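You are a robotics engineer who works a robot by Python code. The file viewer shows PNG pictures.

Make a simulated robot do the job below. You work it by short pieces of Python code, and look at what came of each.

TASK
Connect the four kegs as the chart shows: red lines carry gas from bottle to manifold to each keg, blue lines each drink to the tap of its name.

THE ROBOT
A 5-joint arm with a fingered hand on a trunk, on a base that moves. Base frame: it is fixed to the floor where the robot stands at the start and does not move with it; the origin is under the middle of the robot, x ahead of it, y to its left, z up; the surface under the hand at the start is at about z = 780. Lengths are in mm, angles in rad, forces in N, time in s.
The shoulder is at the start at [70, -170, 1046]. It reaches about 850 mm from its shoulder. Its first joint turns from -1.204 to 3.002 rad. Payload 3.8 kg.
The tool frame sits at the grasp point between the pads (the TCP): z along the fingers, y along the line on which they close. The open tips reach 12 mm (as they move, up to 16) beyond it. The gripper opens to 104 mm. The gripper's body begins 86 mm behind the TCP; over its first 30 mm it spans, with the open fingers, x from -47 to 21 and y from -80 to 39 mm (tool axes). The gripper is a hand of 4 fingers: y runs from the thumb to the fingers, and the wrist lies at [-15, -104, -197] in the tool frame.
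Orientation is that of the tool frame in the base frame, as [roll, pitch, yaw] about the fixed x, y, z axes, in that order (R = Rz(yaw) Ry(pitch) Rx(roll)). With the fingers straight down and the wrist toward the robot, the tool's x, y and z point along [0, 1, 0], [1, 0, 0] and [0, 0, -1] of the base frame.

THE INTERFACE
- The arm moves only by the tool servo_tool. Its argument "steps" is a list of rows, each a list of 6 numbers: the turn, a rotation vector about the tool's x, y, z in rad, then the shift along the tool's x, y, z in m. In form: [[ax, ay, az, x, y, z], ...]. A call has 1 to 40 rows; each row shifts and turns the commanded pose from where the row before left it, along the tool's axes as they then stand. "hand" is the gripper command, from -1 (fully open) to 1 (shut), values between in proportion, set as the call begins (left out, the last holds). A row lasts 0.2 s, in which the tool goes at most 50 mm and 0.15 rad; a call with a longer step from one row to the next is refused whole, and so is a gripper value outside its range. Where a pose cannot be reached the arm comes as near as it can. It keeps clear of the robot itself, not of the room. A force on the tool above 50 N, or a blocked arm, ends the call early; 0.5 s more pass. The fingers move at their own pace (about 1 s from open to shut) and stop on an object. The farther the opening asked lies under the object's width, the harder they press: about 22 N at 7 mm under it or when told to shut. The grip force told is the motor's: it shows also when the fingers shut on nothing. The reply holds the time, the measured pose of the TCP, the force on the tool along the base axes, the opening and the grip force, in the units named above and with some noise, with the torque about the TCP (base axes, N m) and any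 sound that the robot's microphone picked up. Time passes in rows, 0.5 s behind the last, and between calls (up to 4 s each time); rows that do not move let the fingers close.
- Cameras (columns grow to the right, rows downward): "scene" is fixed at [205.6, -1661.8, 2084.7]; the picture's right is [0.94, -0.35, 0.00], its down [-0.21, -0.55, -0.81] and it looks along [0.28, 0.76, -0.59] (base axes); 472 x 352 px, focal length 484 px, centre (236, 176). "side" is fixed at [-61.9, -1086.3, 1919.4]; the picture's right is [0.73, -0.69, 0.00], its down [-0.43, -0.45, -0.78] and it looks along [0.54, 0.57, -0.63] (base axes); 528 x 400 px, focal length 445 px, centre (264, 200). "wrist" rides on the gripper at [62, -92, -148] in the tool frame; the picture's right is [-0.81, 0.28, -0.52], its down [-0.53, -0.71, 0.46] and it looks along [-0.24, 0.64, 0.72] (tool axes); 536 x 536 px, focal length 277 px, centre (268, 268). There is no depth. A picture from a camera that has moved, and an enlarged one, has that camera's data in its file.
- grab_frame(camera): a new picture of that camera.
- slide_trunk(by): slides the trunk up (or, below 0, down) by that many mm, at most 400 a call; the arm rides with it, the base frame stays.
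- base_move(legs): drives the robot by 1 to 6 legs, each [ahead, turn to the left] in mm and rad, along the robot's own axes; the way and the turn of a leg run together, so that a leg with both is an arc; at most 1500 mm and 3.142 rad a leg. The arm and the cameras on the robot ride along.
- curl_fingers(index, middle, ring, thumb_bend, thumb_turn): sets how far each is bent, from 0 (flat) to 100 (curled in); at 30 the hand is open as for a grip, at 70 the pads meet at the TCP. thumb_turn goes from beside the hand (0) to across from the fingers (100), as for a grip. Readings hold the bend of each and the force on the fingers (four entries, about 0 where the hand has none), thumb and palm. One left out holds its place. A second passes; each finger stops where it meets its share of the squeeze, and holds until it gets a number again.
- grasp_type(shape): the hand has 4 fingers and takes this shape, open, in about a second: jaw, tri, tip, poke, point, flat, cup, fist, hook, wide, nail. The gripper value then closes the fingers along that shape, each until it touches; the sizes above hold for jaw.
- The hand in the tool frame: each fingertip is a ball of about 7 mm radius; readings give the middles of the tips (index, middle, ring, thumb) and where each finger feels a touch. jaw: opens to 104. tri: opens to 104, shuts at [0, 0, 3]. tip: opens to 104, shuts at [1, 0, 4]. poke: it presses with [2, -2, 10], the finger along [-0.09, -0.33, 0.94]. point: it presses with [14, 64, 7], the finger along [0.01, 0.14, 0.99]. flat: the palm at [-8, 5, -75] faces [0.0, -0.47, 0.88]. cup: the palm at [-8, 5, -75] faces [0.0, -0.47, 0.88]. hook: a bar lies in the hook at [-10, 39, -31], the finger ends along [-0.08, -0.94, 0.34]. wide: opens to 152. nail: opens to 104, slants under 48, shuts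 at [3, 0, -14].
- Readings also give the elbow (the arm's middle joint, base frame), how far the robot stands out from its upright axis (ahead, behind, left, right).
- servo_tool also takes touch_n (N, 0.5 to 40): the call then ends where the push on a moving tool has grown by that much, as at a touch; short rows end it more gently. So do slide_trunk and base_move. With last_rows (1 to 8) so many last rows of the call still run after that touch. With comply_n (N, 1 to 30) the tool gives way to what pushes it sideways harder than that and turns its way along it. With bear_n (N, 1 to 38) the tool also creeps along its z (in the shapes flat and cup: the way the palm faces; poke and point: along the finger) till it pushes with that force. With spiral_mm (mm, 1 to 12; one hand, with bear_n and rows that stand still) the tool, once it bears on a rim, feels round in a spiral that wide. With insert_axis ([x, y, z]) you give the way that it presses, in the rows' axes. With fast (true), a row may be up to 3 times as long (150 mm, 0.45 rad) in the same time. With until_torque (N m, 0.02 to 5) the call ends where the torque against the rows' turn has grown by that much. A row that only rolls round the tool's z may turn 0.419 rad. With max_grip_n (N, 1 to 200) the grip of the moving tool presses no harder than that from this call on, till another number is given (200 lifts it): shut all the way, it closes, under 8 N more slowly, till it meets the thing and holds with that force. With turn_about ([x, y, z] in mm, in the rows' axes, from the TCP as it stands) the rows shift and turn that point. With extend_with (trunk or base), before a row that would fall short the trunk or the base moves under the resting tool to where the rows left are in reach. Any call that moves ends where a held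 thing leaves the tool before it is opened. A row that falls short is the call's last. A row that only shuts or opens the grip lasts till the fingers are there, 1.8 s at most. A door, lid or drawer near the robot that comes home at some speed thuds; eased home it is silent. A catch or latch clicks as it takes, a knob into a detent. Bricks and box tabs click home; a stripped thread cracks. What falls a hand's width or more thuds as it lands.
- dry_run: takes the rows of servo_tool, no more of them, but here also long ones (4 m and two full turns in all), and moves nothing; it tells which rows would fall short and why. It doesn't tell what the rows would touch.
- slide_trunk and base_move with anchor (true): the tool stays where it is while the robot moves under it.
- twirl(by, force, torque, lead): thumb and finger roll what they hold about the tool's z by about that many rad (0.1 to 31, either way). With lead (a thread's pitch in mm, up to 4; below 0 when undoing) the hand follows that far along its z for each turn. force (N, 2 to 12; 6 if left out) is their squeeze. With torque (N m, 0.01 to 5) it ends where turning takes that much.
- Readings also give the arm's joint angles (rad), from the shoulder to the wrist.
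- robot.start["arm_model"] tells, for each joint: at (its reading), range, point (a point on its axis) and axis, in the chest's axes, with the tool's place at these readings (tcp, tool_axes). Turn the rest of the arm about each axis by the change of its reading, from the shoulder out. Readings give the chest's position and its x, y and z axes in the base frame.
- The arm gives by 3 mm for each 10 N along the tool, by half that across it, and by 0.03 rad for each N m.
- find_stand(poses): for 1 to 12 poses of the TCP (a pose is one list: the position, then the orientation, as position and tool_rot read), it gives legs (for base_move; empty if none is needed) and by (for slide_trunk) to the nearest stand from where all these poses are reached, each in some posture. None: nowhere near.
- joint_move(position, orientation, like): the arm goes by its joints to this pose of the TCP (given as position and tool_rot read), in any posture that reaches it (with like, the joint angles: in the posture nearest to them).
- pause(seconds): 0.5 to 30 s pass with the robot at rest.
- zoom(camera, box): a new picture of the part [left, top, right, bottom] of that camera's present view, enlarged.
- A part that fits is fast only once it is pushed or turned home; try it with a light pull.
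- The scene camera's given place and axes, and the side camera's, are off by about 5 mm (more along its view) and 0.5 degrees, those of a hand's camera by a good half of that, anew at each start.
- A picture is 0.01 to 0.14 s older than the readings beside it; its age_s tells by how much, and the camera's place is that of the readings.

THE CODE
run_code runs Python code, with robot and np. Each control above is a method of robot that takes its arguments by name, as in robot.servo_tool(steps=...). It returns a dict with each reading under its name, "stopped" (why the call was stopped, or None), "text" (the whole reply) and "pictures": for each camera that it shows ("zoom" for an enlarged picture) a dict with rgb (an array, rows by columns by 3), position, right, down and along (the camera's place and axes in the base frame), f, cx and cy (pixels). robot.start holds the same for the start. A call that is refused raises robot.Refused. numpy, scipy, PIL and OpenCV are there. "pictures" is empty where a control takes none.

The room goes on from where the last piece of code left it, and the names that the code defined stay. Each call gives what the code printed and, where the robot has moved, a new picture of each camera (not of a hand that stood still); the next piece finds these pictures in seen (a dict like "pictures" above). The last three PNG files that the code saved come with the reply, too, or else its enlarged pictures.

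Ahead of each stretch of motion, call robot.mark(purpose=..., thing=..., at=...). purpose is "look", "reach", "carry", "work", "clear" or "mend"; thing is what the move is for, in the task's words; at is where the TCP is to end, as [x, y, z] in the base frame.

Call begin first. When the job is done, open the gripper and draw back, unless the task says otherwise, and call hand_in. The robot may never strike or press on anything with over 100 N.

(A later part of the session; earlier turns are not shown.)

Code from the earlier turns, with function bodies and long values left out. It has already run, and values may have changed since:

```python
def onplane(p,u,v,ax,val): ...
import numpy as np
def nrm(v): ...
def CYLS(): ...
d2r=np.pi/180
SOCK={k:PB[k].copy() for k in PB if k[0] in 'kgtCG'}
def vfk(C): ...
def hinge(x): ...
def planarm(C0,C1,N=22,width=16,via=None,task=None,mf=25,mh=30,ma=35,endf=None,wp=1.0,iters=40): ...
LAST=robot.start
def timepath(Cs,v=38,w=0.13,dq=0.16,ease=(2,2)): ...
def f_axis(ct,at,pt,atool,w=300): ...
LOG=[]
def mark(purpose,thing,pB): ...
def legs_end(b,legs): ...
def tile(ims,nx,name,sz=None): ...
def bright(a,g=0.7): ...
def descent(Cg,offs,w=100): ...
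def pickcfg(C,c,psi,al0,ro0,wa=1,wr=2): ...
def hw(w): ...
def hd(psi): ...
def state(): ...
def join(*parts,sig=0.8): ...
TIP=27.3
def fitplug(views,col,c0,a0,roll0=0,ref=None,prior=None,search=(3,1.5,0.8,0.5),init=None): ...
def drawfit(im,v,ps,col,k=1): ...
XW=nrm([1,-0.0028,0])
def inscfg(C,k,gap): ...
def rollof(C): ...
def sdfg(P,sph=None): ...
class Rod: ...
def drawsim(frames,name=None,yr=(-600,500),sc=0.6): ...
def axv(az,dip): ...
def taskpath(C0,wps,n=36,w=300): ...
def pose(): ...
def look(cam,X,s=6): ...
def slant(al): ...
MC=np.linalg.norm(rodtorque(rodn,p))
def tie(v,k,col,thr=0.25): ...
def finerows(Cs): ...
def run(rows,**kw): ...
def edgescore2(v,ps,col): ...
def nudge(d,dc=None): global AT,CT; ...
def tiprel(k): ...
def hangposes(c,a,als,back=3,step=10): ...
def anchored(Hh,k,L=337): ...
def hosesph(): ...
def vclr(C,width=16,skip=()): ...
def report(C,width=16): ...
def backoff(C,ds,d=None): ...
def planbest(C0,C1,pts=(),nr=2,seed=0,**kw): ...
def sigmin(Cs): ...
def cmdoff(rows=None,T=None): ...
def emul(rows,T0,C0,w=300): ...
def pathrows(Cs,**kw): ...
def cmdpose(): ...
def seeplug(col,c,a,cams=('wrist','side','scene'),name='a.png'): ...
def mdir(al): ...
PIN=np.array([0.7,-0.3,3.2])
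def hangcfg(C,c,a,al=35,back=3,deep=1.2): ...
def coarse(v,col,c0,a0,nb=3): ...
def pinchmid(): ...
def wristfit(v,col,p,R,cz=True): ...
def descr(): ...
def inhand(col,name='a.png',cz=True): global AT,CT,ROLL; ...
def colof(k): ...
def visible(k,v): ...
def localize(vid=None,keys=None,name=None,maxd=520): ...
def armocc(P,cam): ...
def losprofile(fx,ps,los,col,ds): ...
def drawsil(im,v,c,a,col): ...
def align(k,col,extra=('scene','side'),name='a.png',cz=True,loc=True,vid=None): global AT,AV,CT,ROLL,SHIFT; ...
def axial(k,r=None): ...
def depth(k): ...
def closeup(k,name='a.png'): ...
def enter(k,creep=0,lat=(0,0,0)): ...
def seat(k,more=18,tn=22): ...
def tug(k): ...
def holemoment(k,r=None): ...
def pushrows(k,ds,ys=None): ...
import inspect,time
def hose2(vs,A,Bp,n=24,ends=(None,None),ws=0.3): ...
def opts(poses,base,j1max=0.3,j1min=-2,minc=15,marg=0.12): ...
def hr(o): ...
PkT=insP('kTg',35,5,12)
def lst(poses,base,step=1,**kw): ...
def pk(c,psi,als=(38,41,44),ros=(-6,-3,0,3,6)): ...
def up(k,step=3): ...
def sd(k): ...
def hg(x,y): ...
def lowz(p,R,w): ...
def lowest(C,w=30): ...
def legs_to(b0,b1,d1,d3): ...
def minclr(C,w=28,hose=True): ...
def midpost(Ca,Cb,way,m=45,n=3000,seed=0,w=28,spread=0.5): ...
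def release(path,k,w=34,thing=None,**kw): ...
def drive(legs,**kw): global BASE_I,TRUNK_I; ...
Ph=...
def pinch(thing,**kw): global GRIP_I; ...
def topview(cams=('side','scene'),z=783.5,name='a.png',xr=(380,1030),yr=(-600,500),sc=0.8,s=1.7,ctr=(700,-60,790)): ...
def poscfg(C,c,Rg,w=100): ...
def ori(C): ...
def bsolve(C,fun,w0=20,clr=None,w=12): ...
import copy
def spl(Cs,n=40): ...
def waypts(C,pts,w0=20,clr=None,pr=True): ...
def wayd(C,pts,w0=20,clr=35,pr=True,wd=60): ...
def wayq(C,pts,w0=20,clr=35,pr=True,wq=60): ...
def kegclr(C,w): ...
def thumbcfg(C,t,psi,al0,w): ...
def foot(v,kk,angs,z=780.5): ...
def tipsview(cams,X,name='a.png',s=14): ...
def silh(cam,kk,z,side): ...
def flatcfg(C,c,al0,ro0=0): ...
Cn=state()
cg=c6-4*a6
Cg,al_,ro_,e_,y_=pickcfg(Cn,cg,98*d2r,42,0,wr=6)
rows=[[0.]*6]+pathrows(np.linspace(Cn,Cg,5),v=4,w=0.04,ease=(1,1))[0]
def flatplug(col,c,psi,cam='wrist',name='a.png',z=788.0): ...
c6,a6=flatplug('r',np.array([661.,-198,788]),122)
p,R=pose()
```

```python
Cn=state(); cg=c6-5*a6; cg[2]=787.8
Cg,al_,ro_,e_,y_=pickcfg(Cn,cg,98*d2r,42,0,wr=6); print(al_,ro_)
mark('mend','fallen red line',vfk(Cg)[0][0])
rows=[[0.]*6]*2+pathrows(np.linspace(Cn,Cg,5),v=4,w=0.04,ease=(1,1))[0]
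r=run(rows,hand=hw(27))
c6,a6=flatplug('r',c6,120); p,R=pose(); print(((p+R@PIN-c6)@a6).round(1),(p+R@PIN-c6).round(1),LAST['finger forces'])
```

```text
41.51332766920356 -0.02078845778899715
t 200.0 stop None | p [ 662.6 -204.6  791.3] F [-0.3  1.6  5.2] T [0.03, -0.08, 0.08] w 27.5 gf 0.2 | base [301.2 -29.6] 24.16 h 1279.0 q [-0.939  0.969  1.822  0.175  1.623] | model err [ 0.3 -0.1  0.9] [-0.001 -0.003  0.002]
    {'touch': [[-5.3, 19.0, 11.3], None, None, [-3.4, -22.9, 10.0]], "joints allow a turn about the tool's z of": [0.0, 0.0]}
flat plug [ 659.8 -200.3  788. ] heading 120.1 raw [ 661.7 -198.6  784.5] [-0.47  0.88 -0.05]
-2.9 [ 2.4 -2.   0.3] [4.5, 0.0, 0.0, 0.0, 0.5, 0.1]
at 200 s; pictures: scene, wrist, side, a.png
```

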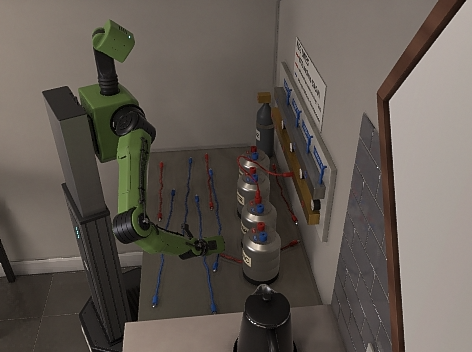

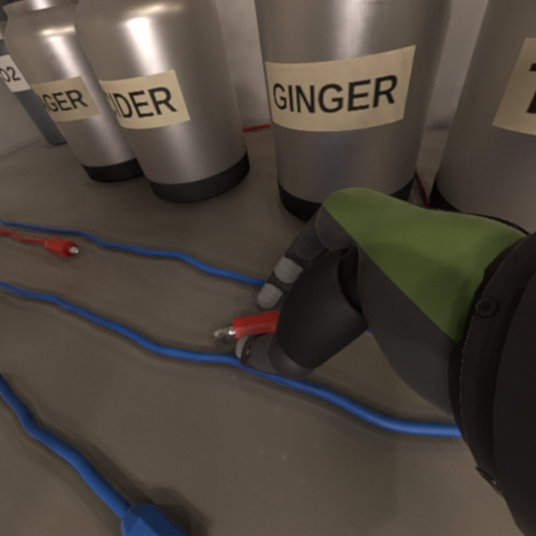

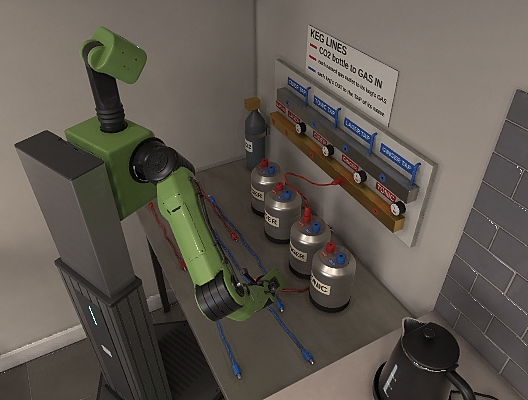

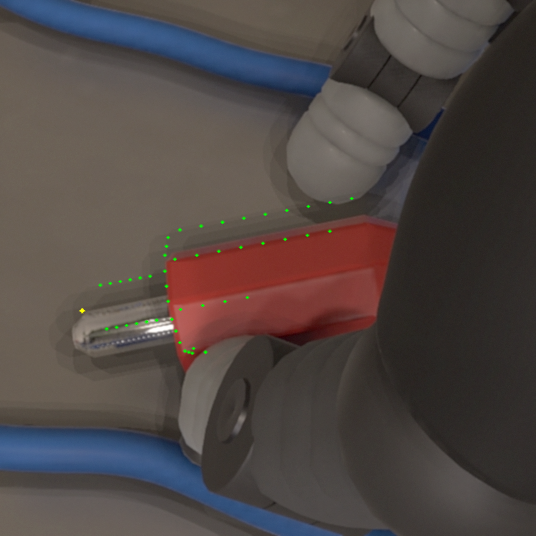

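```python
r=pinch('')
AT=slant(41.5); CT=PIN+3*AT
inhand('r'); print(LAST['finger forces'],LAST['fingertips'][::3])
al=np.degrees(np.arctan2(AT[2],AT[0])); print('ahead of pinch %.1f, outward %.1f'%((CT-PIN)@AT,(CT-PIN)@mdir(al)))
```

```text
t 200.7 stop None | p [ 664.5 -203.4  791.6] F [ 3.2 -2.  12.2] T [0.0, -0.16, -0.03] w 10.5 gf 11.6 | base [301.1 -29.4] 24.14 h 1279.0 q [-0.935  0.969  1.822  0.175  1.623] | model err [0.5 0.2 0.5] [-0.001 -0.    -0.001]
    {'mean force': [0.33, -0.8, 9.07], 'touch': [[-4.3, 13.6, 10.6], None, None, [-1.6, -15.2, 9.1]], "joints allow a turn about the tool's z of": [0.0, 0.0]}
in hand [ 1.3 -0.3  7.8] slant 58.7 yaw -0.5 roll 2 score 0.68 pinch mid -1.4
[11.6, 0.0, 0.0, 0.0, 4.0, 0.0] [[0.9, 13.4, 5.1], [1.4, -17.4, 5.0]]
ahead of pinch 4.3, outward 1.9
at 201 s; pictures: scene, wrist, side, a.png
```

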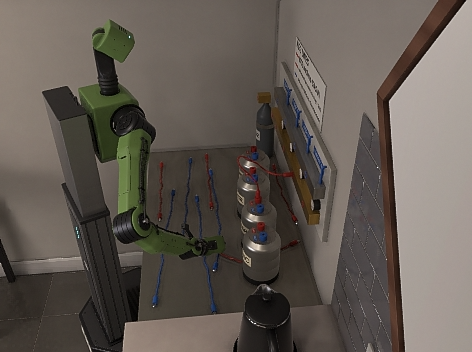

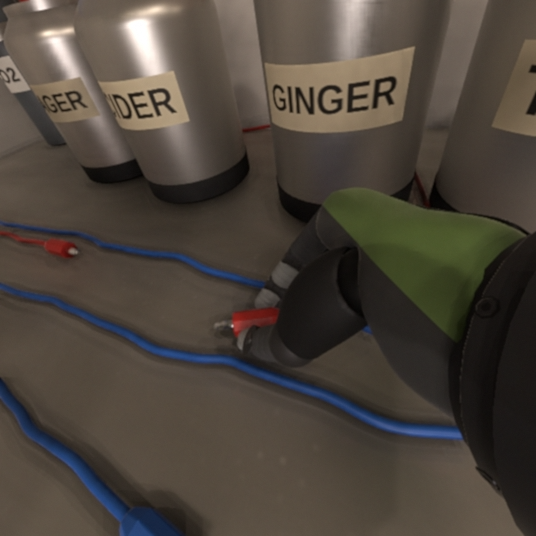

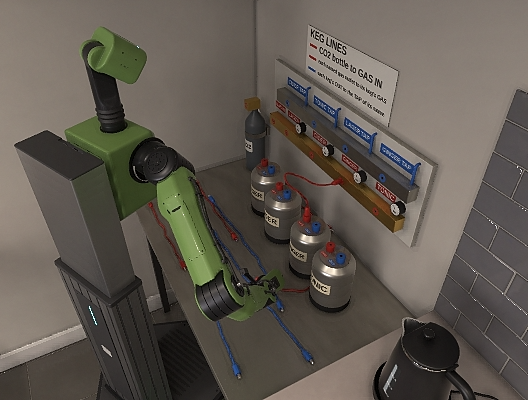

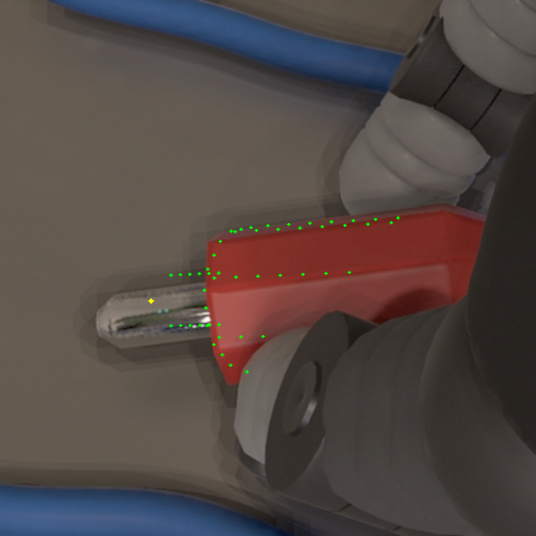

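```python
Cn=state(); pa=np.vstack([Cn,descent(Cn,[np.array([0,0,z_]) for z_ in (1,2,3,3,3)])])
mark('mend','fallen red line',vfk(pa[-1])[0][0])
r=run(finerows(pa)); GRIP_I=len(LOG)-1
c6,a6=flatplug('r',np.array([660.,-199,788]),108,name='b.png'); p,R=pose(); CT=R.T@(c6-p); AT=R.T@a6; print(descr(),LAST['finger forces'],LAST['fingertips'][::3])
al=np.degrees(np.arctan2(AT[2],AT[0])); print('ahead of pinch %.1f, outward %.1f'%((CT-PIN)@AT,(CT-PIN)@mdir(al)))
```

```text
t 202.0 stop None | p [ 663.3 -205.8  792.5] F [ 0.3 -0.2  0. ] T [-0.03, 0.03, 0.02] w 9.2 gf 10.0 | base [302.4 -30.6] 24.15 h 1278.7 q [-0.944  0.984  1.824  0.178  1.639] | model err [-0.3  0.3  0.6] [0.001 0.    0.001]
    {'mean force': [0.18, 0.0, 0.18], 'touch': [[1.1, 8.7, 4.0], None, None, [3.1, -8.8, 4.9]], "joints allow a turn about the tool's z of": [0.0, 0.0]}
flat plug [ 662.3 -199.4  788. ] heading 111.0 raw [ 662.8 -199.   787. ] [-0.33  0.94 -0.04]
in hand [ 1.9 -0.   7.3] slant 41.8 yaw -12.7 [9.6, 0.0, 0.1, 0.1, 9.7, 0.0] [[1.5, 12.1, 4.7], [2.7, -14.3, 2.5]]
ahead of pinch 3.5, outward 2.2
at 202 s; pictures: scene, wrist, side, b.png
```

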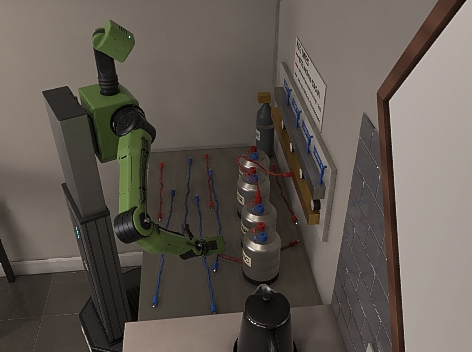

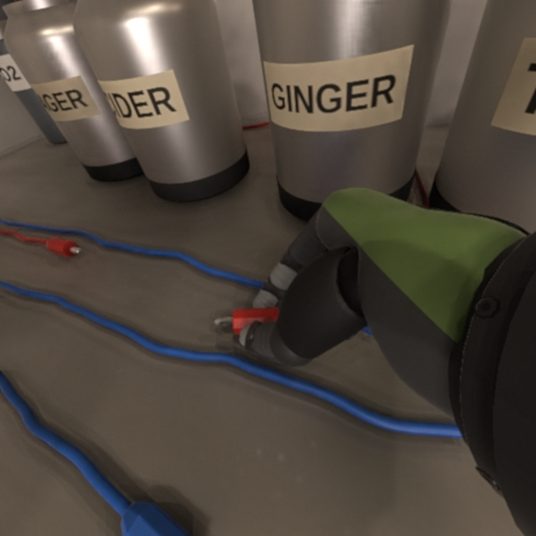

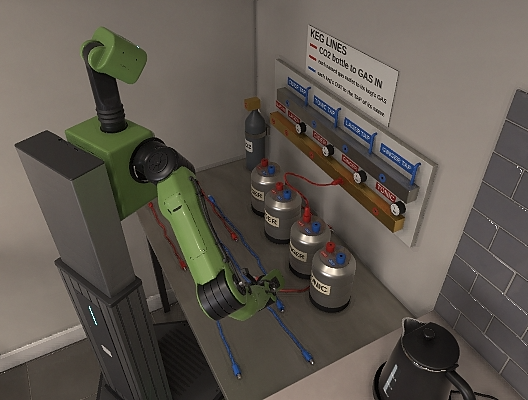

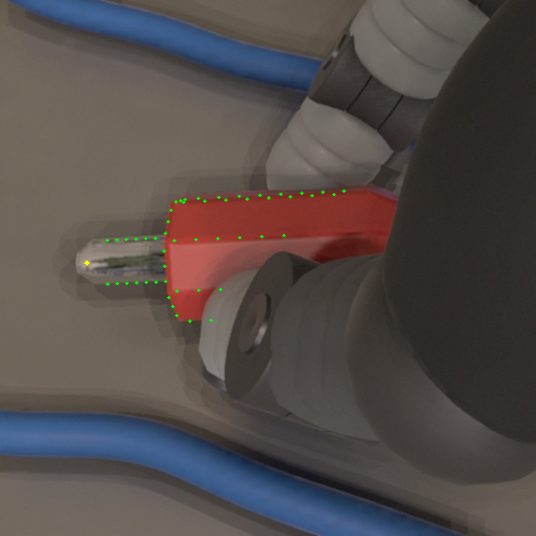

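```python
AT_meas,CT_meas=AT.copy(),CT.copy()
v=look('scene',[800,-200,790],3); pts=[onplane(v,u_,w_,2,z_) for u_,w_,z_ in ((155,213,790),(190,226,784),(222,234,784),(338,202,784),(363,188,786),(375,182,788))]; print(np.round(pts))
Cn=state(); H4=1440
AT=slant(36); CT=PIN+3.5*AT
C0=Cn.copy(); C0[3]=H4
Cg,e=inscfg(np.r_[Cn[:3],H4,-0.1,1.0,1.7,-1.6,2.3],'gT',30); print(Cg[4:].round(2),rollof(Cg),e,report(Cg,12))
for C in np.linspace(C0,Cg,7):
    p,R=[x[0] for x in vfk(C)[:2]]; print(p.round(),(R@AT).round(2),ori(C),report(C,12))
```

```text
[[ 691. -255.  790.]
 [ 733. -276.  784.]
 [ 771. -294.  784.]
 [ 923. -256.  784.]
 [ 959. -237.  786.]
 [ 976. -230.  788.]]
[-0.18  0.94  1.93 -1.66  2.42] -3.5282622607046776 0.00015524525275541356 fing 55@0 hand 88@0 arm 149@0 body 391@0 self 227@0 cam 90@0 hose 60@0 jlim 0.35
[ 663. -206.  953.] [-0.14  0.98  0.1 ] psi 98 al 42 ro 0 fing 66@0 hand 83@0 arm 185@0 body 391@0 self 231@0 cam 90@0 hose 125@0 jlim 0.21
[ 731. -221.  947.] [ 0.1  1.  -0. ] psi 84 al 36 ro 2 fing 12@0 hand 44@0 arm 165@0 body 391@0 self 229@0 cam 90@0 hose 77@0 jlim 0.33
[ 791. -244.  955.] [ 0.36  0.93 -0.07] psi 69 al 32 ro 1 fing -7@0 hand 27@0 arm 157@0 body 391@0 self 228@0 cam 90@0 hose 70@0 jlim 0.46
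[ 841. -271.  976.] [ 0.61  0.79 -0.1 ] psi 52 al 30 ro -0 fing -6@0 hand 49@0 arm 156@0 body 391@0 self 227@0 cam 90@0 hose 46@0 jlim 0.59
[ 877. -301. 1007.] [ 0.81  0.57 -0.09] psi 35 al 31 ro -2 fing 35@0 hand 80@0 arm 163@0 body 391@0 self 227@0 cam 90@0 hose 49@0 jlim 0.62
[ 896. -330. 1044.] [ 0.95  0.3  -0.06] psi 18 al 33 ro -4 fing 57@0 hand 88@0 arm 169@0 body 391@0 self 228@0 cam 90@0 hose 62@0 jlim 0.60
[ 899. -355. 1086.] [ 1. -0. -0.] psi -0 al 36 ro -4 fing 55@0 hand 88@0 arm 149@0 body 391@0 self 227@0 cam 90@0 hose 60@0 jlim 0.35
at 202 s; pictures: 727_zoom.png
```

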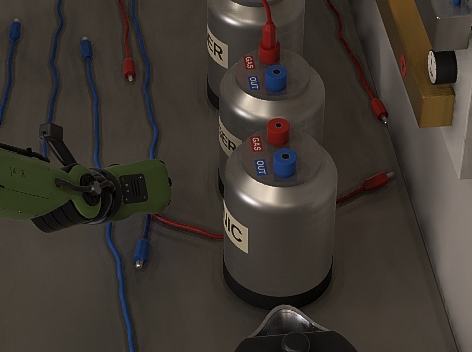

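```python
_CY=CYLS
def CYLS():
    c=_CY().copy()
    if SIMR: c[[0,2,4,6],2]=SIMR
    return c
SIMR=0
def sim(rod_,path,rec=7,R_=64.5,ct=None,at=None):
    global SIMR
    SIMR=R_; rd_=copy.deepcopy(rod_)
    try: fr=rd_.follow(path,CT if ct is None else ct,AT if at is None else at,rec=rec)
    finally: SIMR=0
    tq=rd_.tq/MC; i=np.linspace(0,len(tq)-1,10).astype(int); print('end',[x.round(2) for x in rd_.end()],'tq y',tq[i,1].round(2)); return rd_,fr
AT=slant(40); CT=PIN+3.5*AT; p,R=pose(); c0=p+R@CT; a0=R@AT
rd=Rod(np.array([c0-22*a0,[691,-255,790],[733,-276,784],[771,-294,784],[835,-287,784],[923,-256,784],[957,-238,786]]),337); print(rd.end(),rd.r)
pT=np.tile(Cn,(8,1)); pT[:,3]=np.linspace(Cn[3],H4,8)
r1,fr=sim(rd,pT,3,63)
p1=taskpath(C0,[((735,-235,1050),axv(70,-20)),((815,-270,1150),axv(35,-35)),((868,-288,1200),axv(5,-40)),((835,-305,1205),axv(0,-42)),((785,-335,1190),axv(0,-40))],n=50)
print(report(p1,12)); print(p1[::7,4:].round(2))
r2,fr2=sim(r1,p1,9,63); drawsim(fr+fr2,'a.png')
```

```text
(array([ 976., -228.,  787.]), array([0.88, 0.47, 0.05])) [0.  0.  2.8 2.8 2.8 2.8 2.8 2.8 2.8 2.8 2.8 2.8 2.8 2.8 2.8 2.8 2.8 2.8 2.8 2.8 2.8 2.8 8.  8.  2.8]
end [array([ 935., -253.,  789.]), array([ 0.95,  0.3 , -0.04])] tq y [0.08 0.18 0.26 0.32 0.39 0.43 0.48 0.5  0.53 0.55]
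ik err 0.6 max joint step 0.13
fing 46@9 hand 48@11 arm 44@49 body 391@0 self 206@49 cam 90@43 hose 70@24 jlim -1.30
[[-0.94  0.98  1.82  0.18  1.64]
 [-1.04  1.41  1.78  0.29  2.48]
 [-1.02  1.5   1.58  0.67  2.92]
 [-0.91  1.43  1.43  0.95  3.19]
 [-0.73  1.31  1.3   1.14  3.46]
 [-0.44  1.14  1.18  1.22  3.76]
 [-0.17  0.92  0.91  1.63  4.  ]
 [ 0.02  0.77  0.52  2.19  4.3 ]]
end [array([ 725., -331.,  824.]), array([-0.  ,  0.01, -1.  ])] tq y [ 0.54  0.45  0.32  0.2   0.12  0.01 -0.1  -0.27 -0.42 -0.45]
at 202 s; pictures: a.png
```

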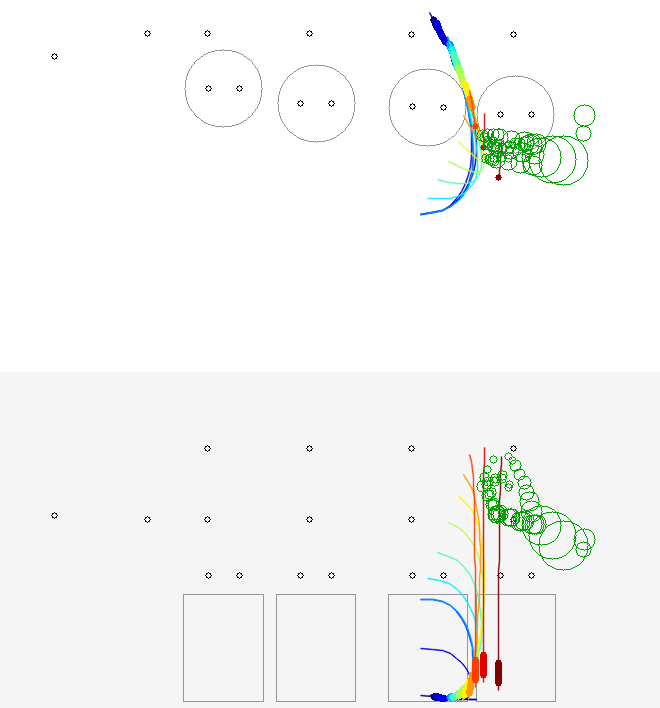

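```python
def axsolve(C,c,a,w=300):
    C2=bsolve(C,f_axis(np.array(c,float),a,CT,AT,w),w0=1); p,R=[x[0] for x in vfk(C2)[:2]]
    return C2,np.linalg.norm(p+R@CT-c),np.degrees(np.arccos(np.clip(R@AT@a,-1,1)))
for c_ in [(890,-290,1180),(800,-330,1180)]:
    for az in (0,25,50):
        C=Cg
        for dip in (0,-12,-24,-36):
            C,e1,e2=axsolve(C,c_,axv(az,dip)); print(c_,az,dip,'e %.0f %.0f'%(e1,e2),C[4:].round(2),ori(C),report(C,12))
```

```text
(890, -290, 1180) 0 0 e 14 3 [-0.08  0.95  2.2  -1.89  2.41] psi 2 al 42 ro -1 fing 64@0 hand 112@0 arm 197@0 body 391@0 self 228@0 cam 90@0 hose 97@0 jlim 0.12
(890, -290, 1180) 0 -12 e 0 0 [-0.2   1.04  2.28 -1.8   2.71] psi 1 al 52 ro 4 fing 70@0 hand 130@0 arm 219@0 body 391@0 self 237@0 cam 90@0 hose 97@0 jlim 0.20
(890, -290, 1180) 0 -24 e 19 5 [-0.24  1.09  2.28 -1.69  2.88] psi 3 al 59 ro 10 fing 57@0 hand 123@0 arm 220@0 body 391@0 self 242@0 cam 90@0 hose 97@0 jlim 0.12
(890, -290, 1180) 0 -36 e 47 14 [-0.18  1.07  2.25 -1.64  2.88] psi 5 al 63 ro 13 fing 37@0 hand 107@0 arm 213@0 body 391@0 self 240@0 cam 90@0 hose 102@0 jlim 0.12
(890, -290, 1180) 25 0 e 0 0 [-0.52  1.43  2.3  -1.57  2.65] psi 25 al 40 ro -16 fing 65@0 hand 114@0 arm 230@0 body 391@0 self 264@0 cam 90@0 hose 109@0 jlim 0.21
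(890, -290, 1180) 25 -12 e 17 4 [-0.54  1.45  2.28 -1.48  2.88] psi 22 al 49 ro -7 fing 55@0 hand 108@0 arm 225@0 body 391@0 self 269@0 cam 90@0 hose 104@0 jlim 0.12
(890, -290, 1180) 25 -24 e 42 9 [-0.42  1.32  2.24 -1.38  2.88] psi 21 al 56 ro 1 fing 37@0 hand 93@0 arm 215@0 body 391@0 self 263@0 cam 90@0 hose 99@0 jlim 0.12
(890, -290, 1180) 25 -36 e 70 15 [-0.33  1.22  2.19 -1.27  2.88] psi 22 al 62 ro 8 fing 15@0 hand 73@0 arm 200@0 body 391@0 self 254@0 cam 90@0 hose 95@0 jlim 0.12
(890, -290, 1180) 50 0 e 55 7 [-0.57  1.55  2.19 -1.18  2.58] psi 45 al 36 ro -15 fing 28@0 hand 66@0 arm 203@0 body 391@0 self 276@0 cam 90@0 hose 94@0 jlim 0.32
(890, -290, 1180) 50 -12 e 74 9 [-0.54  1.48  2.11 -0.99  2.72] psi 43 al 46 ro -6 fing 13@0 hand 49@0 arm 186@0 body 391@0 self 274@0 cam 90@0 hose 82@0 jlim 0.28
(890, -290, 1180) 50 -24 e 78 9 [-0.53  1.35  1.39  0.39  2.88] psi 70 al 70 ro 19 fing 5@0 hand 22@0 arm 118@0 body 391@0 self 265@0 cam 90@0 hose 100@0 jlim 0.12
(890, -290, 1180) 50 -36 e 58 9 [-0.45  1.23  1.25  0.67  2.88] psi 78 al 83 ro 20 fing 14@0 hand 29@0 arm 129@0 body 391@0 self 256@0 cam 90@0 hose 109@0 jlim 0.12
(800, -330, 1180) 0 0 e 34 5 [-0.59  1.28  2.39 -1.89  2.88] psi 3 al 43 ro -9 fing 147@0 hand 193@0 arm 263@0 body 391@0 self 229@0 cam 90@0 hose 115@0 jlim 0.12
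(800, -330, 1180) 0 -12 e 39 4 [-0.47  1.21  2.39 -1.89  2.88] psi 1 al 48 ro -3 fing 128@0 hand 182@0 arm 256@0 body 391@0 self 230@0 cam 90@0 hose 110@0 jlim 0.12
(800, -330, 1180) 0 -24 e 58 12 [-0.37  1.17  2.39 -1.89  2.88] psi -0 al 52 ro 1 fing 109@0 hand 170@0 arm 251@0 body 391@0 self 233@0 cam 90@0 hose 110@0 jlim 0.12
(800, -330, 1180) 0 -36 e 81 20 [-0.29  1.15  2.39 -1.89  2.88] psi -1 al 56 ro 4 fing 93@0 hand 161@0 arm 249@0 body 391@0 self 237@0 cam 90@0 hose 116@0 jlim 0.12
(800, -330, 1180) 25 0 e 43 7 [-0.78  1.6   2.39 -1.78  2.88] psi 22 al 35 ro -21 fing 118@0 hand 162@0 arm 261@0 body 391@0 self 232@0 cam 90@0 hose 117@0 jlim 0.12
(800, -330, 1180) 25 -12 e 60 12 [-0.63  1.46  2.39 -1.72  2.88] psi 17 al 43 ro -13 fing 106@0 hand 156@0 arm 257@0 body 391@0 self 234@0 cam 90@0 hose 113@0 jlim 0.12
(800, -330, 1180) 25 -24 e 80 17 [-0.51  1.37  2.39 -1.7   2.88] psi 14 al 49 ro -6 fing 92@0 hand 149@0 arm 253@0 body 391@0 self 236@0 cam 90@0 hose 111@0 jlim 0.12
(800, -330, 1180) 25 -36 e 102 24 [-0.41  1.29  2.39 -1.69  2.88] psi 12 al 55 ro -1 fing 78@0 hand 142@0 arm 251@0 body 391@0 self 238@0 cam 90@0 hose 112@0 jlim 0.12
(800, -330, 1180) 50 0 e 96 16 [-0.77  1.67  2.39 -1.51  2.78] psi 39 al 31 ro -16 fing 100@0 hand 133@0 arm 257@0 body 391@0 self 234@0 cam 90@0 hose 71@0 jlim 0.12
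(800, -330, 1180) 50 -12 e 110 20 [-0.71  1.61  2.39 -1.46  2.88] psi 35 al 40 ro -10 fing 92@0 hand 130@0 arm 255@0 body 391@0 self 236@0 cam 90@0 hose 74@0 jlim 0.12
(800, -330, 1180) 50 -24 e 127 24 [-0.6   1.5   2.39 -1.41  2.88] psi 32 al 47 ro -4 fing 81@0 hand 125@0 arm 253@0 body 391@0 self 237@0 cam 90@0 hose 77@0 jlim 0.12
(800, -330, 1180) 50 -36 e 144 29 [-0.49  1.4   2.39 -1.39  2.88] psi 30 al 54 ro 1 fing 70@0 hand 120@0 arm 252@0 body 391@0 self 238@0 cam 90@0 hose 85@0 jlim 0.12
at 202 s; pictures: none, as the robot has not moved
```

```python
H4=1420; BK=135
Cn=state(); C0=Cn.copy(); C0[3]=H4
pT=np.tile(Cn,(8,1)); pT[:,3]=np.linspace(Cn[3],H4,8)
Ch,e1,e2=axsolve(np.r_[C0[:4],-0.3,1.2,2.2,-1.7,2.6],(905,-292,1185),axv(14,-10)); print(e1,e2,Ch[4:].round(2),report(Ch,12))
via=[wayq(C0,[((715,-232,1020),2.0)],pr=False)[-1]]
Cv=bsolve((C0+Ch)/2,lambda p,R:p-np.array([790,-268,1085]),w0=40); print(Cv[4:].round(2),vfk(Cv)[0].round())
p1=spl([C0,Cv,Ch],40); print(report(p1,12)); print(vfk(p1[::5])[0].round(),(vfk(p1[::5])[1]@AT).round(2))
pK=np.tile(Ch,(12,1)); pK[:,:3]=legs_end(Ch[:3],[[-BK,0]])[1:]; print(pK[-1,:3],vfk(pK[-1])[0].round())
AT2=slant(33); CT2=PIN+3.5*AT2
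r1,fr=sim(rd,np.vstack([pT,p1]),7,63); r2,fr2=sim(r1,pK,4,63); drawsim(fr+fr2,'a.png')
ATs,CTs=AT,CT; AT,CT=AT2,CT2
for H_ in (1380,1420):
    C=pK[-1].copy(); C[3]=H_; C[4:]=[0.3,0.9,1.5,-1.6,2.1]; Cg,e=inscfg(C,'gT',25); Ci,e=inscfg(Cg,'gT',-14); print(H_,Cg[4:].round(2),rollof(Cg),rollof(Ci),report(Ci,12))
AT,CT=ATs,CTs
print(hr(opts(Ph,pK[-1,:3])),hr(opts(PkT,pK[-1,:3])))
```

```text
0.0009525903426682991 0.0001921901180190892 [-0.31  1.24  2.29 -1.67  2.65] fing 52@0 hand 111@0 arm 216@0 body 391@0 self 257@0 cam 90@0 hose 100@0 jlim 0.23
[-0.71  1.37  2.39 -1.45  2.08] [[ 797. -265. 1077.]]
fing 20@9 hand 63@6 arm 172@2 body 391@0 self 227@24 cam 90@39 hose 55@15 jlim 0.11
[[ 663. -206.  933.]
 [ 704. -211.  941.]
 [ 736. -224.  968.]
 [ 761. -241. 1008.]
 [ 784. -258. 1054.]
 [ 810. -271. 1097.]
 [ 840. -280. 1132.]
 [ 873. -287. 1163.]] [[-0.14  0.99  0.03]
 [-0.05  0.98 -0.2 ]
 [ 0.08  0.91 -0.4 ]
 [ 0.25  0.81 -0.52]
 [ 0.45  0.71 -0.54]
 [ 0.65  0.61 -0.45]
 [ 0.82  0.51 -0.26]
 [ 0.93  0.38 -0.02]]
[178.82371794 -85.43971305   0.42149692] [[ 776. -349. 1186.]]
end [array([ 800., -295.,  846.]), array([-0.05,  0.03, -1.  ])] tq y [0.08 0.33 0.49 0.54 0.69 0.86 0.92 0.84 0.83 0.74]
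end [array([ 698., -368.,  843.]), array([-0.01, -0.  , -1.  ])] tq y [0.74 0.76 0.76 0.76 0.76 0.76 0.76 0.76 0.76 0.76]
1380 [ 0.45  0.71  1.53 -1.68  2.  ] 7.374557388833245 10.82592505995658 fing 11@0 hand 49@0 arm 106@0 body 447@0 self 205@0 cam 90@0 hose 113@0 jlim 0.43
1420 [ 0.4   0.69  1.47 -1.58  2.05] 8.685272019171602 11.79972478356722 fing 11@0 hand 50@0 arm 107@0 body 447@0 self 201@0 cam 90@0 hose 115@0 jlim 0.53
Traceback (most recent call last):
  File "code167", line 16, in <module>
    print(hr(opts(Ph,pK[-1,:3])),hr(opts(PkT,pK[-1,:3])))
             ~~~~^^^^^^^^^^^^^^
  File "code104", line 3, in opts
    L,Cs,K=cands(poses,[base[:2]],[base[2]],minc=minc,marg=marg)
           ~~~~~^^^^^^^^^^^^^^^^^^^^^^^^^^^^^^^^^^^^^^^^^^^^^^^^
ValueError: too many values to unpack (expected 3)
at 202 s; pictures: a.png
```

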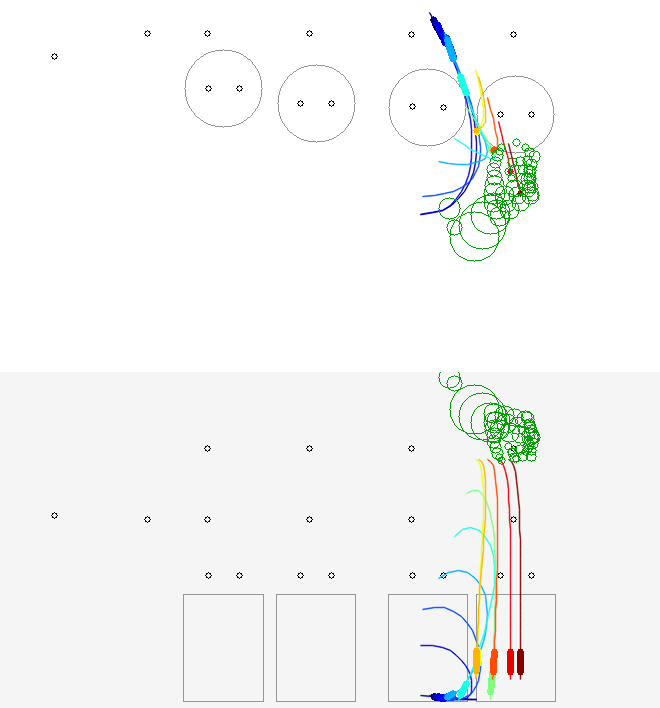

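```python
PhT=hangposes(np.array([750,-365,815.]),nrm([-0.1,0,-1]),(35,),step=5)
print(hr(opts(PhT,pK[-1,:3])),hr(opts(PkT,pK[-1,:3])))
H4=1400
def toT(C):
    return taskpath(C,[((835,-358,1175),axv(4,-6)),((880,-357,1125),axv(0,-2)),((SOCK['gT'][0]-TIP-27,SOCK['gT'][1],1085),XW)],n=30)
C0[3]=H4; pT[:,3]=np.linspace(Cn[3],H4,8)
Ch,e1,e2=axsolve(np.r_[C0[:4],Ch[4:]],(900,-292,1172),axv(14,-10)); print(e1,e2,Ch[4:].round(2))
Cv=bsolve((C0+Ch)/2,lambda p,R:p-np.array([800,-268,1070]),w0=60); print(Cv[4:].round(2),vfk(Cv)[0].round())
p1=spl([C0,Cv,Ch],40); print(report(p1,12)); print(vfk(p1[::5])[0].round(),(vfk(p1[::5])[1]@AT).round(2))
pK=np.tile(Ch,(12,1)); pK[:,:3]=legs_end(Ch[:3],[[-BK,0]])[1:]
r1,fr=sim(rd,np.vstack([pT,p1,pK]),7,63)
AT,CT=AT2,CT2; p3=toT(pK[-1]); print(report(p3,12),p3[::7,4:].round(2)); p3i=np.vstack([p3,inscfg(p3[-1],'gT',-14)[0]]); r3,fr3=sim(r1,p3i,6,65); AT,CT=ATs,CTs
drawsim(fr3,'a.png'); print(r3.X[::2].round())
```

```text
1:1241-1241 33:763-1457
0.00044198690447773734 4.1704024284648896e-05 [-0.32  1.27  2.31 -1.71  2.66]
[-0.69  1.37  2.35 -1.38  2.1 ] [[ 811. -261. 1055.]]
fing 2@10 hand 47@7 arm 158@3 body 391@0 self 231@0 cam 90@39 hose 52@24 jlim 0.14
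[[ 663. -206.  913.]
 [ 708. -211.  922.]
 [ 745. -223.  948.]
 [ 775. -238.  988.]
 [ 800. -254. 1034.]
 [ 824. -267. 1077.]
 [ 849. -277. 1115.]
 [ 875. -286. 1148.]] [[-0.14  0.99  0.03]
 [-0.05  0.98 -0.19]
 [ 0.09  0.92 -0.37]
 [ 0.26  0.83 -0.48]
 [ 0.46  0.73 -0.5 ]
 [ 0.66  0.63 -0.41]
 [ 0.82  0.53 -0.23]
 [ 0.92  0.38 -0.01]]
end [array([ 693., -368.,  830.]), array([-0.01, -0.  , -1.  ])] tq y [0.08 0.38 0.49 0.65 0.86 0.85 0.79 0.75 0.76 0.76]
ik err 0.1 max joint step 0.10
fing 52@29 hand 83@29 arm 147@29 body 447@0 self 203@29 cam 90@0 hose 98@29 jlim 0.11 [[-0.32  1.27  2.31 -1.71  2.66]
 [ 0.08  0.98  2.13 -1.86  2.2 ]
 [ 0.27  0.85  1.92 -1.88  2.07]
 [ 0.35  0.77  1.73 -1.78  2.05]
 [ 0.41  0.71  1.54 -1.66  2.03]]
end [array([ 757., -350.,  806.]), array([-0.01, -0.39, -0.92])] tq y [0.71 0.74 0.78 0.8  0.79 0.63 0.44 0.36 0.35 0.65]
[[ 948. -355. 1083.]
 [ 911. -354. 1081.]
 [ 881. -349. 1065.]
 [ 855. -342. 1044.]
 [ 832. -334. 1020.]
 [ 810. -326.  995.]
 [ 790. -320.  968.]
 [ 775. -317.  939.]
 [ 765. -319.  906.]
 [ 760. -325.  874.]
 [ 757. -336.  842.]
 [ 757. -350.  806.]
 [ 756. -360.  783.]]
at 202 s; pictures: a.png
```

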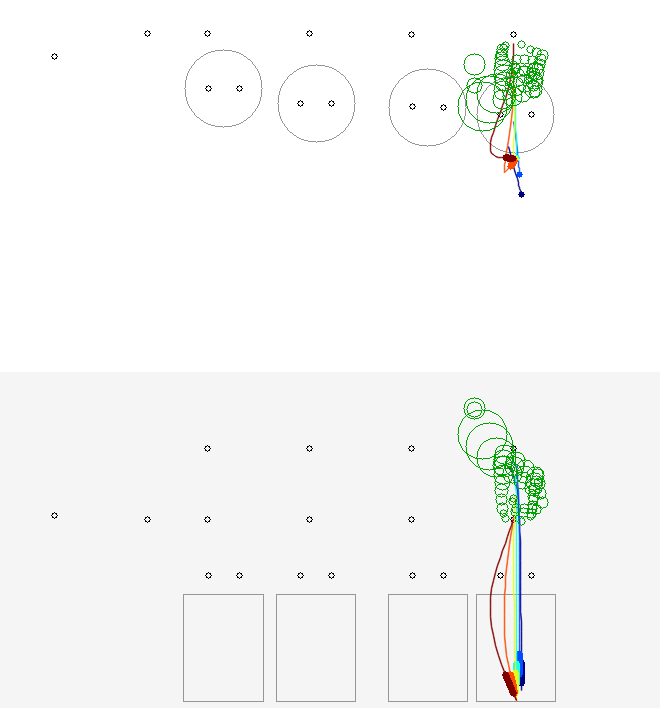

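```python
Cv=bsolve((C0+Ch)/2,lambda p,R:p-np.array([775,-262,1060]),w0=40); print(Cv[4:].round(2),vfk(Cv)[0].round())
p1=spl([C0,Cv,Ch],40); print(report(p1,12)); print(vfk(p1[::5])[0].round())
r1,fr=sim(rd,np.vstack([pT,p1,pK]),7,63)
AT,CT=AT2,CT2; frs=[]
def toT(C,w1,w2):
    return taskpath(C,[(w1,axv(4,-6)),(w2,axv(0,-2)),((SOCK['gT'][0]-TIP-27,SOCK['gT'][1],1085),XW)],n=30)
for w1,w2 in (((815,-362,1150),(865,-362,1108)),((825,-365,1150),(872,-364,1110)),((805,-365,1145),(860,-365,1108))):
    p3=toT(pK[-1],w1,w2); print(report(p3,12)); r3,fr3=sim(r1,p3,2,65); r4,fr4=sim(r3,np.array([p3[-1],inscfg(p3[-1],'gT',-14)[0]]),2,65); frs+=fr3[1:]+fr4[1:]
AT,CT=ATs,CTs
drawsim(frs,'a.png')
```

```text
[-0.74  1.37  2.39 -1.41  2.08] [[ 787. -260. 1046.]]
fing 12@11 hand 53@7 arm 160@1 body 391@0 self 224@25 cam 90@39 hose 56@26 jlim 0.10
[[ 663. -206.  913.]
 [ 700. -210.  921.]
 [ 728. -223.  945.]
 [ 753. -239.  983.]
 [ 777. -255. 1028.]
 [ 804. -267. 1071.]
 [ 835. -277. 1110.]
 [ 869. -286. 1145.]]
end [array([ 693., -368.,  830.]), array([-0.01, -0.  , -1.  ])] tq y [0.08 0.38 0.49 0.69 0.87 0.89 0.79 0.75 0.76 0.76]
ik err 0.1 max joint step 0.09
fing 52@29 hand 83@29 arm 147@29 body 447@0 self 203@29 cam 90@0 hose 98@29 jlim 0.14
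end [array([ 735., -353.,  801.]), array([-0.37, -0.59, -0.72])] tq y [0.71 0.74 0.78 0.79 0.6  0.49 0.42 0.38 0.38 0.44]
end [array([ 733., -346.,  806.]), array([-0.26, -0.36, -0.9 ])] tq y [0.45 0.47 0.5  0.54 0.48 0.58 0.65 0.74 0.81 0.88]
ik err 0.1 max joint step 0.08
fing 52@29 hand 83@29 arm 147@29 body 447@0 self 203@29 cam 90@0 hose 98@29 jlim 0.16
end [array([ 740., -356.,  802.]), array([-0.2 , -0.61, -0.77])] tq y [0.71 0.74 0.77 0.79 0.68 0.55 0.45 0.4  0.38 0.42]
end [array([ 740., -351.,  806.]), array([-0.2 , -0.41, -0.89])] tq y [0.44 0.44 0.47 0.46 0.46 0.57 0.64 0.7  0.77 0.87]
ik err 0.1 max joint step 0.08
fing 52@29 hand 83@29 arm 147@29 body 447@0 self 203@29 cam 90@0 hose 98@29 jlim 0.13
end [array([ 720., -359.,  801.]), array([-0.42, -0.51, -0.75])] tq y [0.71 0.75 0.78 0.66 0.53 0.46 0.4  0.38 0.43 0.46]
end [array([ 725., -333.,  808.]), array([-0.28, -0.15, -0.95])] tq y [0.45 0.49 0.53 0.5  0.52 0.67 0.76 0.83 0.88 0.72]
at 202 s; pictures: a.png
```

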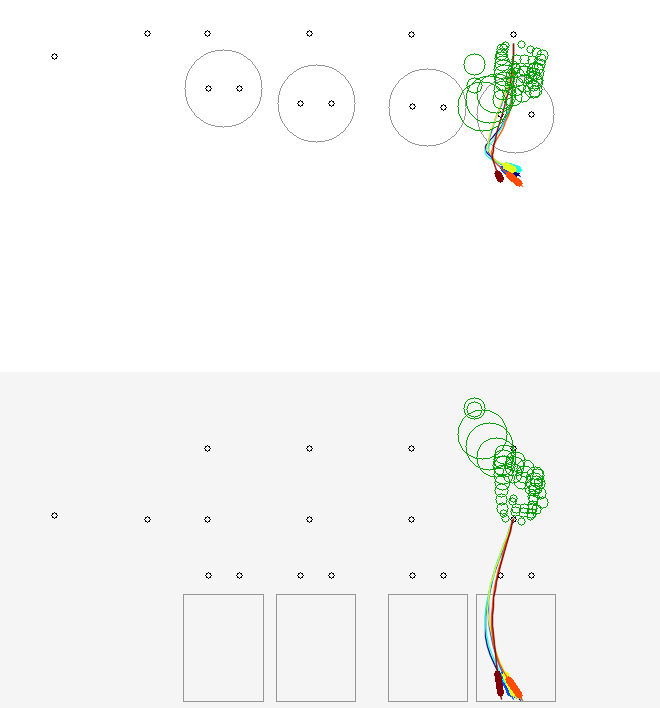

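```python
Cv=bsolve((C0+Ch)/2,lambda p,R:p-np.array([775,-262,1075]),w0=40)
C1_=bsolve(0.8*C0+0.2*Ch,lambda p,R:p-np.array([700,-225,965]),w0=60)
p1=spl([C0,C1_,Cv,Ch],40); print(report(p1,12)); print(vfk(p1[::5])[0].round(),p1[::5,4:].round(2))
r1,fr=sim(rd,np.vstack([pT,p1,pK]),7,63)
AT,CT=AT2,CT2; frs=[]
for w1,w2 in (((815,-375,1150),(866,-374,1108)),((815,-388,1150),(866,-382,1108))):
    p3=toT(pK[-1],w1,w2); print(report(p3,12)); r3,fr3=sim(r1,p3,2,65); r4,fr4=sim(r3,np.array([p3[-1],inscfg(p3[-1],'gT',-14)[0]]),2,65); frs+=fr3[1:]+fr4[1:]
AT,CT=ATs,CTs
drawsim(frs,'a.png')
```

```text
fing 3@11 hand 41@7 arm 148@3 body 391@0 self 222@27 cam 90@39 hose 30@15 jlim 0.09
[[ 663. -206.  913.]
 [ 711. -210.  945.]
 [ 749. -207.  965.]
 [ 777. -221.  993.]
 [ 790. -247. 1031.]
 [ 800. -269. 1068.]
 [ 824. -281. 1102.]
 [ 861. -287. 1139.]] [[-0.94  0.98  1.82  0.18  1.64]
 [-0.98  1.36  1.93 -0.03  1.9 ]
 [-0.96  1.53  2.07 -0.38  2.01]
 [-0.89  1.53  2.22 -0.81  2.04]
 [-0.79  1.44  2.34 -1.23  2.04]
 [-0.68  1.35  2.41 -1.53  2.11]
 [-0.55  1.3   2.41 -1.67  2.26]
 [-0.43  1.28  2.37 -1.71  2.47]]
end [array([ 693., -368.,  830.]), array([-0.01, -0.  , -1.  ])] tq y [0.08 0.38 0.49 0.59 0.85 0.9  0.79 0.75 0.76 0.76]
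ik err 0.1 max joint step 0.07
fing 52@29 hand 83@29 arm 147@29 body 447@0 self 203@29 cam 90@0 hose 98@29 jlim 0.16
end [array([ 733., -366.,  801.]), array([-0.3 , -0.61, -0.74])] tq y [0.71 0.74 0.77 0.79 0.61 0.5  0.42 0.38 0.41 0.45]
end [array([ 731., -342.,  807.]), array([-0.24, -0.25, -0.94])] tq y [0.45 0.49 0.53 0.49 0.51 0.66 0.74 0.83 0.88 0.71]
ik err 0.1 max joint step 0.06
fing 52@29 hand 83@29 arm 147@29 body 447@0 self 203@29 cam 90@0 hose 98@29 jlim 0.18
end [array([ 731., -379.,  802.]), array([-0.23, -0.61, -0.76])] tq y [0.71 0.74 0.76 0.78 0.64 0.5  0.43 0.4  0.43 0.45]
end [array([ 728., -354.,  808.]), array([-0.2 , -0.25, -0.95])] tq y [0.45 0.5  0.49 0.49 0.56 0.72 0.81 0.88 0.94 0.8 ]
at 202 s; pictures: a.png
```

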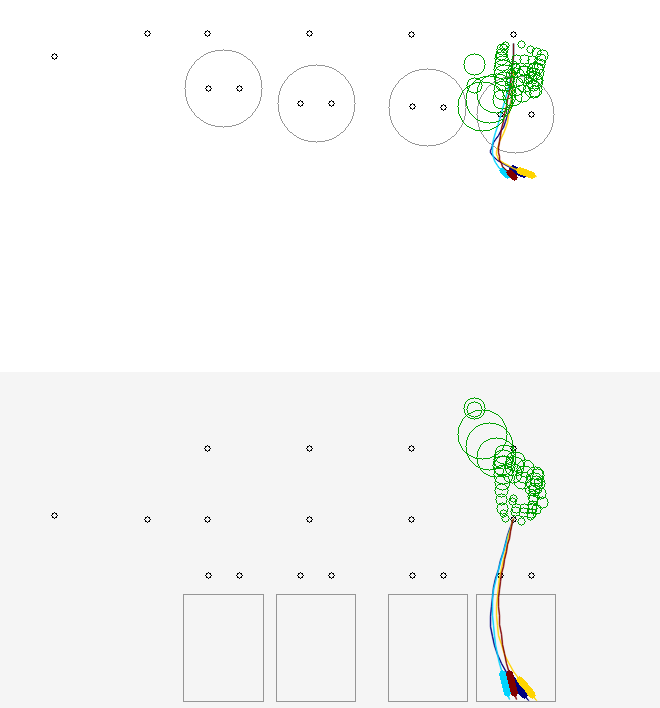

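```python
PhT=hangposes(np.array([730,-358,808.]),nrm([-0.2,-0.25,-0.95]),(35,),step=5); print([(x[0],round(x[1][3])) for x in opts(PhT,pK[-1,:3])])
H4=1410; C0[3]=H4; pT[:,3]=np.linspace(Cn[3],H4,8)
Ch,e1,e2=axsolve(np.r_[C0[:4],Ch[4:]],(900,-292,1172),axv(14,-10)); print(e1,e2,Ch[4:].round(2))
p1=join(planarm(C0,Ch,width=12,mf=30,mh=35)[0]); print(report(p1,12)); n_=len(p1); print(vfk(p1[::n_//8])[0].round(),p1[::n_//8,4:].round(2),(vfk(p1[::n_//8])[1]@AT).round(2))
pK=np.tile(Ch,(12,1)); pK[:,:3]=legs_end(Ch[:3],[[-BK,0]])[1:]
r1,fr=sim(rd,np.vstack([pT,p1,pK]),9,63); drawsim(fr,'a.png')
```

```text
[((35, -55), 1109), ((35, -50), 1140), ((35, -45), 1145), ((35, -40), 1146), ((35, -40), 1193), ((35, -35), 1178), ((35, -35), 1232), ((35, -30), 1206), ((35, -25), 1221), ((35, -20), 1232), ((35, -15), 1239), ((35, -10), 1244), ((35, -5), 1246), ((35, 0), 1246), ((35, 5), 1244), ((35, 10), 1240), ((35, 15), 1234), ((35, 20), 1226), ((35, 25), 1216), ((35, 30), 1205), ((35, 35), 1192), ((35, 40), 1178), ((35, 45), 1162), ((35, 50), 1144)]
0.0003520699705910676 8.72354477463934e-05 [-0.34  1.26  2.3  -1.68  2.69]
fing 27@21 hand 58@9 arm 166@1 body 391@0 self 231@0 cam 90@59 hose 23@39 jlim 0.19
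[[ 663. -206.  923.]
 [ 692. -189.  939.]
 [ 719. -178.  961.]
 [ 747. -179.  988.]
 [ 780. -195. 1018.]
 [ 811. -218. 1048.]
 [ 840. -242. 1082.]
 [ 865. -263. 1118.]
 [ 886. -284. 1156.]] [[-0.94  0.98  1.82  0.18  1.64]
 [-0.91  1.05  1.97 -0.11  1.73]
 [-0.86  1.11  2.11 -0.4   1.82]
 [-0.8   1.16  2.22 -0.69  1.92]
 [-0.73  1.2   2.29 -0.96  2.06]
 [-0.64  1.22  2.32 -1.18  2.2 ]
 [-0.56  1.24  2.33 -1.36  2.34]
 [-0.47  1.25  2.32 -1.51  2.48]
 [-0.38  1.26  2.31 -1.63  2.63]] [[-0.14  0.99  0.03]
 [-0.07  1.   -0.06]
 [ 0.03  0.99 -0.15]
 [ 0.18  0.96 -0.23]
 [ 0.38  0.89 -0.26]
 [ 0.58  0.78 -0.24]
 [ 0.75  0.64 -0.16]
 [ 0.87  0.48 -0.04]
 [ 0.94  0.31  0.11]]
end [array([ 693., -368.,  830.]), array([-0.01, -0.  , -1.  ])] tq y [0.08 0.38 0.5  0.59 0.7  0.8  0.79 0.77 0.77 0.76]
at 202 s; pictures: a.png
```

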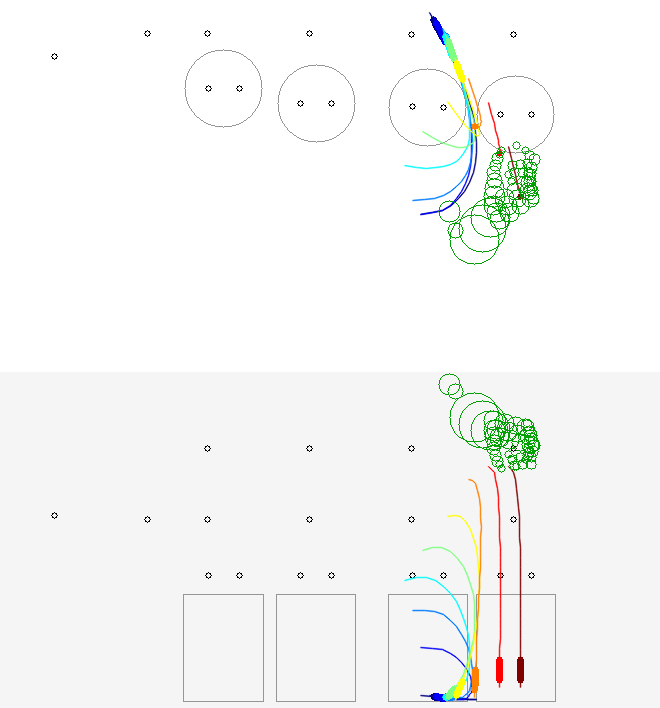

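```python
from scipy.spatial import cKDTree
def plugclr(Cs):
    p,R=vfk(Cs)[:2]; P=np.stack([p+R@(CT+s_*AT) for s_ in (0,12,25)],1).reshape(-1,3); Hs=hosesph()
    return (sdfg(P)[0]-8).min().round(),(cKDTree(Hs).query(P)[0]-11).min().round()
tk=lambda p,R,s:np.c_[2*hinge(p[:,1]+205+np.clip((p[:,0]-680)*0.55,0,70))]
p1=join(planarm(C0,Ch,width=12,mf=28,mh=35,task=tk)[0]); print(report(p1,12),plugclr(p1)); n_=len(p1); print(vfk(p1[::n_//8])[0].round(),p1[::n_//8,4:].round(2))
r1,fr=sim(rd,np.vstack([pT,p1,pK]),9,63); print(len(timepath(p1,v=36,w=0.12,dq=0.14)))
```

```text
fing 21@17 hand 31@10 arm 129@12 body 391@0 self 231@0 cam 90@74 hose 68@20 jlim 0.21 (np.float64(4.0), np.float64(45.0))
[[ 663. -206.  923.]
 [ 723. -233.  969.]
 [ 794. -263. 1002.]
 [ 853. -273. 1006.]
 [ 884. -274. 1010.]
 [ 900. -274. 1025.]
 [ 908. -276. 1055.]
 [ 908. -282. 1101.]
 [ 898. -291. 1159.]] [[-0.94  0.98  1.82  0.18  1.64]
 [-0.88  1.22  1.64  0.51  1.8 ]
 [-0.81  1.38  1.52  0.55  2.02]
 [-0.76  1.42  1.57  0.24  2.19]
 [-0.71  1.4   1.7  -0.13  2.3 ]
 [-0.66  1.38  1.84 -0.5   2.4 ]
 [-0.59  1.34  1.99 -0.87  2.48]
 [-0.5   1.31  2.13 -1.23  2.57]
 [-0.37  1.27  2.27 -1.6   2.66]]
end [array([ 693., -368.,  830.]), array([-0.01, -0.  , -1.  ])] tq y [0.08 0.4  0.5  0.56 1.1  0.77 0.7  0.8  0.76 0.76]
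24
at 202 s; pictures: none, as the robot has not moved
```

```python
H4=1425; C0[3]=H4; pT[:,3]=np.linspace(Cn[3],H4,8)
Ch,e1,e2=axsolve(np.r_[C0[:4],Ch[4:]],(900,-294,1175),axv(14,-10)); print(e1,e2,Ch[4:].round(2))
for tg in ([790,-278,1085],[780,-280,1075],[770,-275,1060]):
    Cv=bsolve((C0+Ch)/2,lambda p,R:p-np.array(tg),w0=40)
    p1=spl([C0,Cv,Ch],40); print(tg,report(p1,12),plugclr(p1))
Cv=bsolve((C0+Ch)/2,lambda p,R:p-np.array([780,-280,1075]),w0=40); p1=spl([C0,Cv,Ch],40)
pK=np.tile(Ch,(12,1)); pK[:,:3]=legs_end(Ch[:3],[[-BK,0]])[1:]
r1,fr=sim(rd,np.vstack([pT,p1,pK]),9,63); print(len(timepath(p1,v=36,w=0.12,dq=0.14)),vfk(p1[::5])[0].round())
AT,CT=AT2,CT2; t0=time.time(); p3=toT(pK[-1],(815,-385,1150),(866,-380,1108)); print(time.time()-t0,report(p3,12),rollof(p3[-1]),len(timepath(p3))); AT,CT=ATs,CTs
```

```text
0.000653813420806217 0.00016105574838555989 [-0.37  1.27  2.28 -1.63  2.73]
[790, -278, 1085] fing 22@8 hand 65@4 arm 175@2 body 391@0 self 230@24 cam 90@39 hose 63@14 jlim 0.12 (np.float64(20.0), np.float64(60.0))
[780, -280, 1075] fing 26@9 hand 66@5 arm 175@1 body 391@0 self 229@24 cam 90@39 hose 69@15 jlim 0.13 (np.float64(25.0), np.float64(65.0))
[770, -275, 1060] fing 30@10 hand 67@5 arm 176@1 body 391@0 self 230@24 cam 90@39 hose 68@27 jlim 0.13 (np.float64(29.0), np.float64(63.0))
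end [array([ 693., -370.,  833.]), array([-0.01, -0.  , -1.  ])] tq y [0.08 0.38 0.53 0.67 0.88 0.91 0.82 0.75 0.77 0.77]
23 [[ 663. -206.  938.]
 [ 699. -216.  942.]
 [ 727. -233.  965.]
 [ 751. -253. 1002.]
 [ 773. -270. 1046.]
 [ 799. -282. 1087.]
 [ 831. -288. 1121.]
 [ 866. -292. 1152.]]
ik err 0.1 max joint step 0.07
0.5287761688232422 fing 52@29 hand 84@29 arm 147@29 body 447@0 self 201@29 cam 90@0 hose 101@29 jlim 0.23 8.654345252024708 10
at 202 s; pictures: none, as the robot has not moved
```

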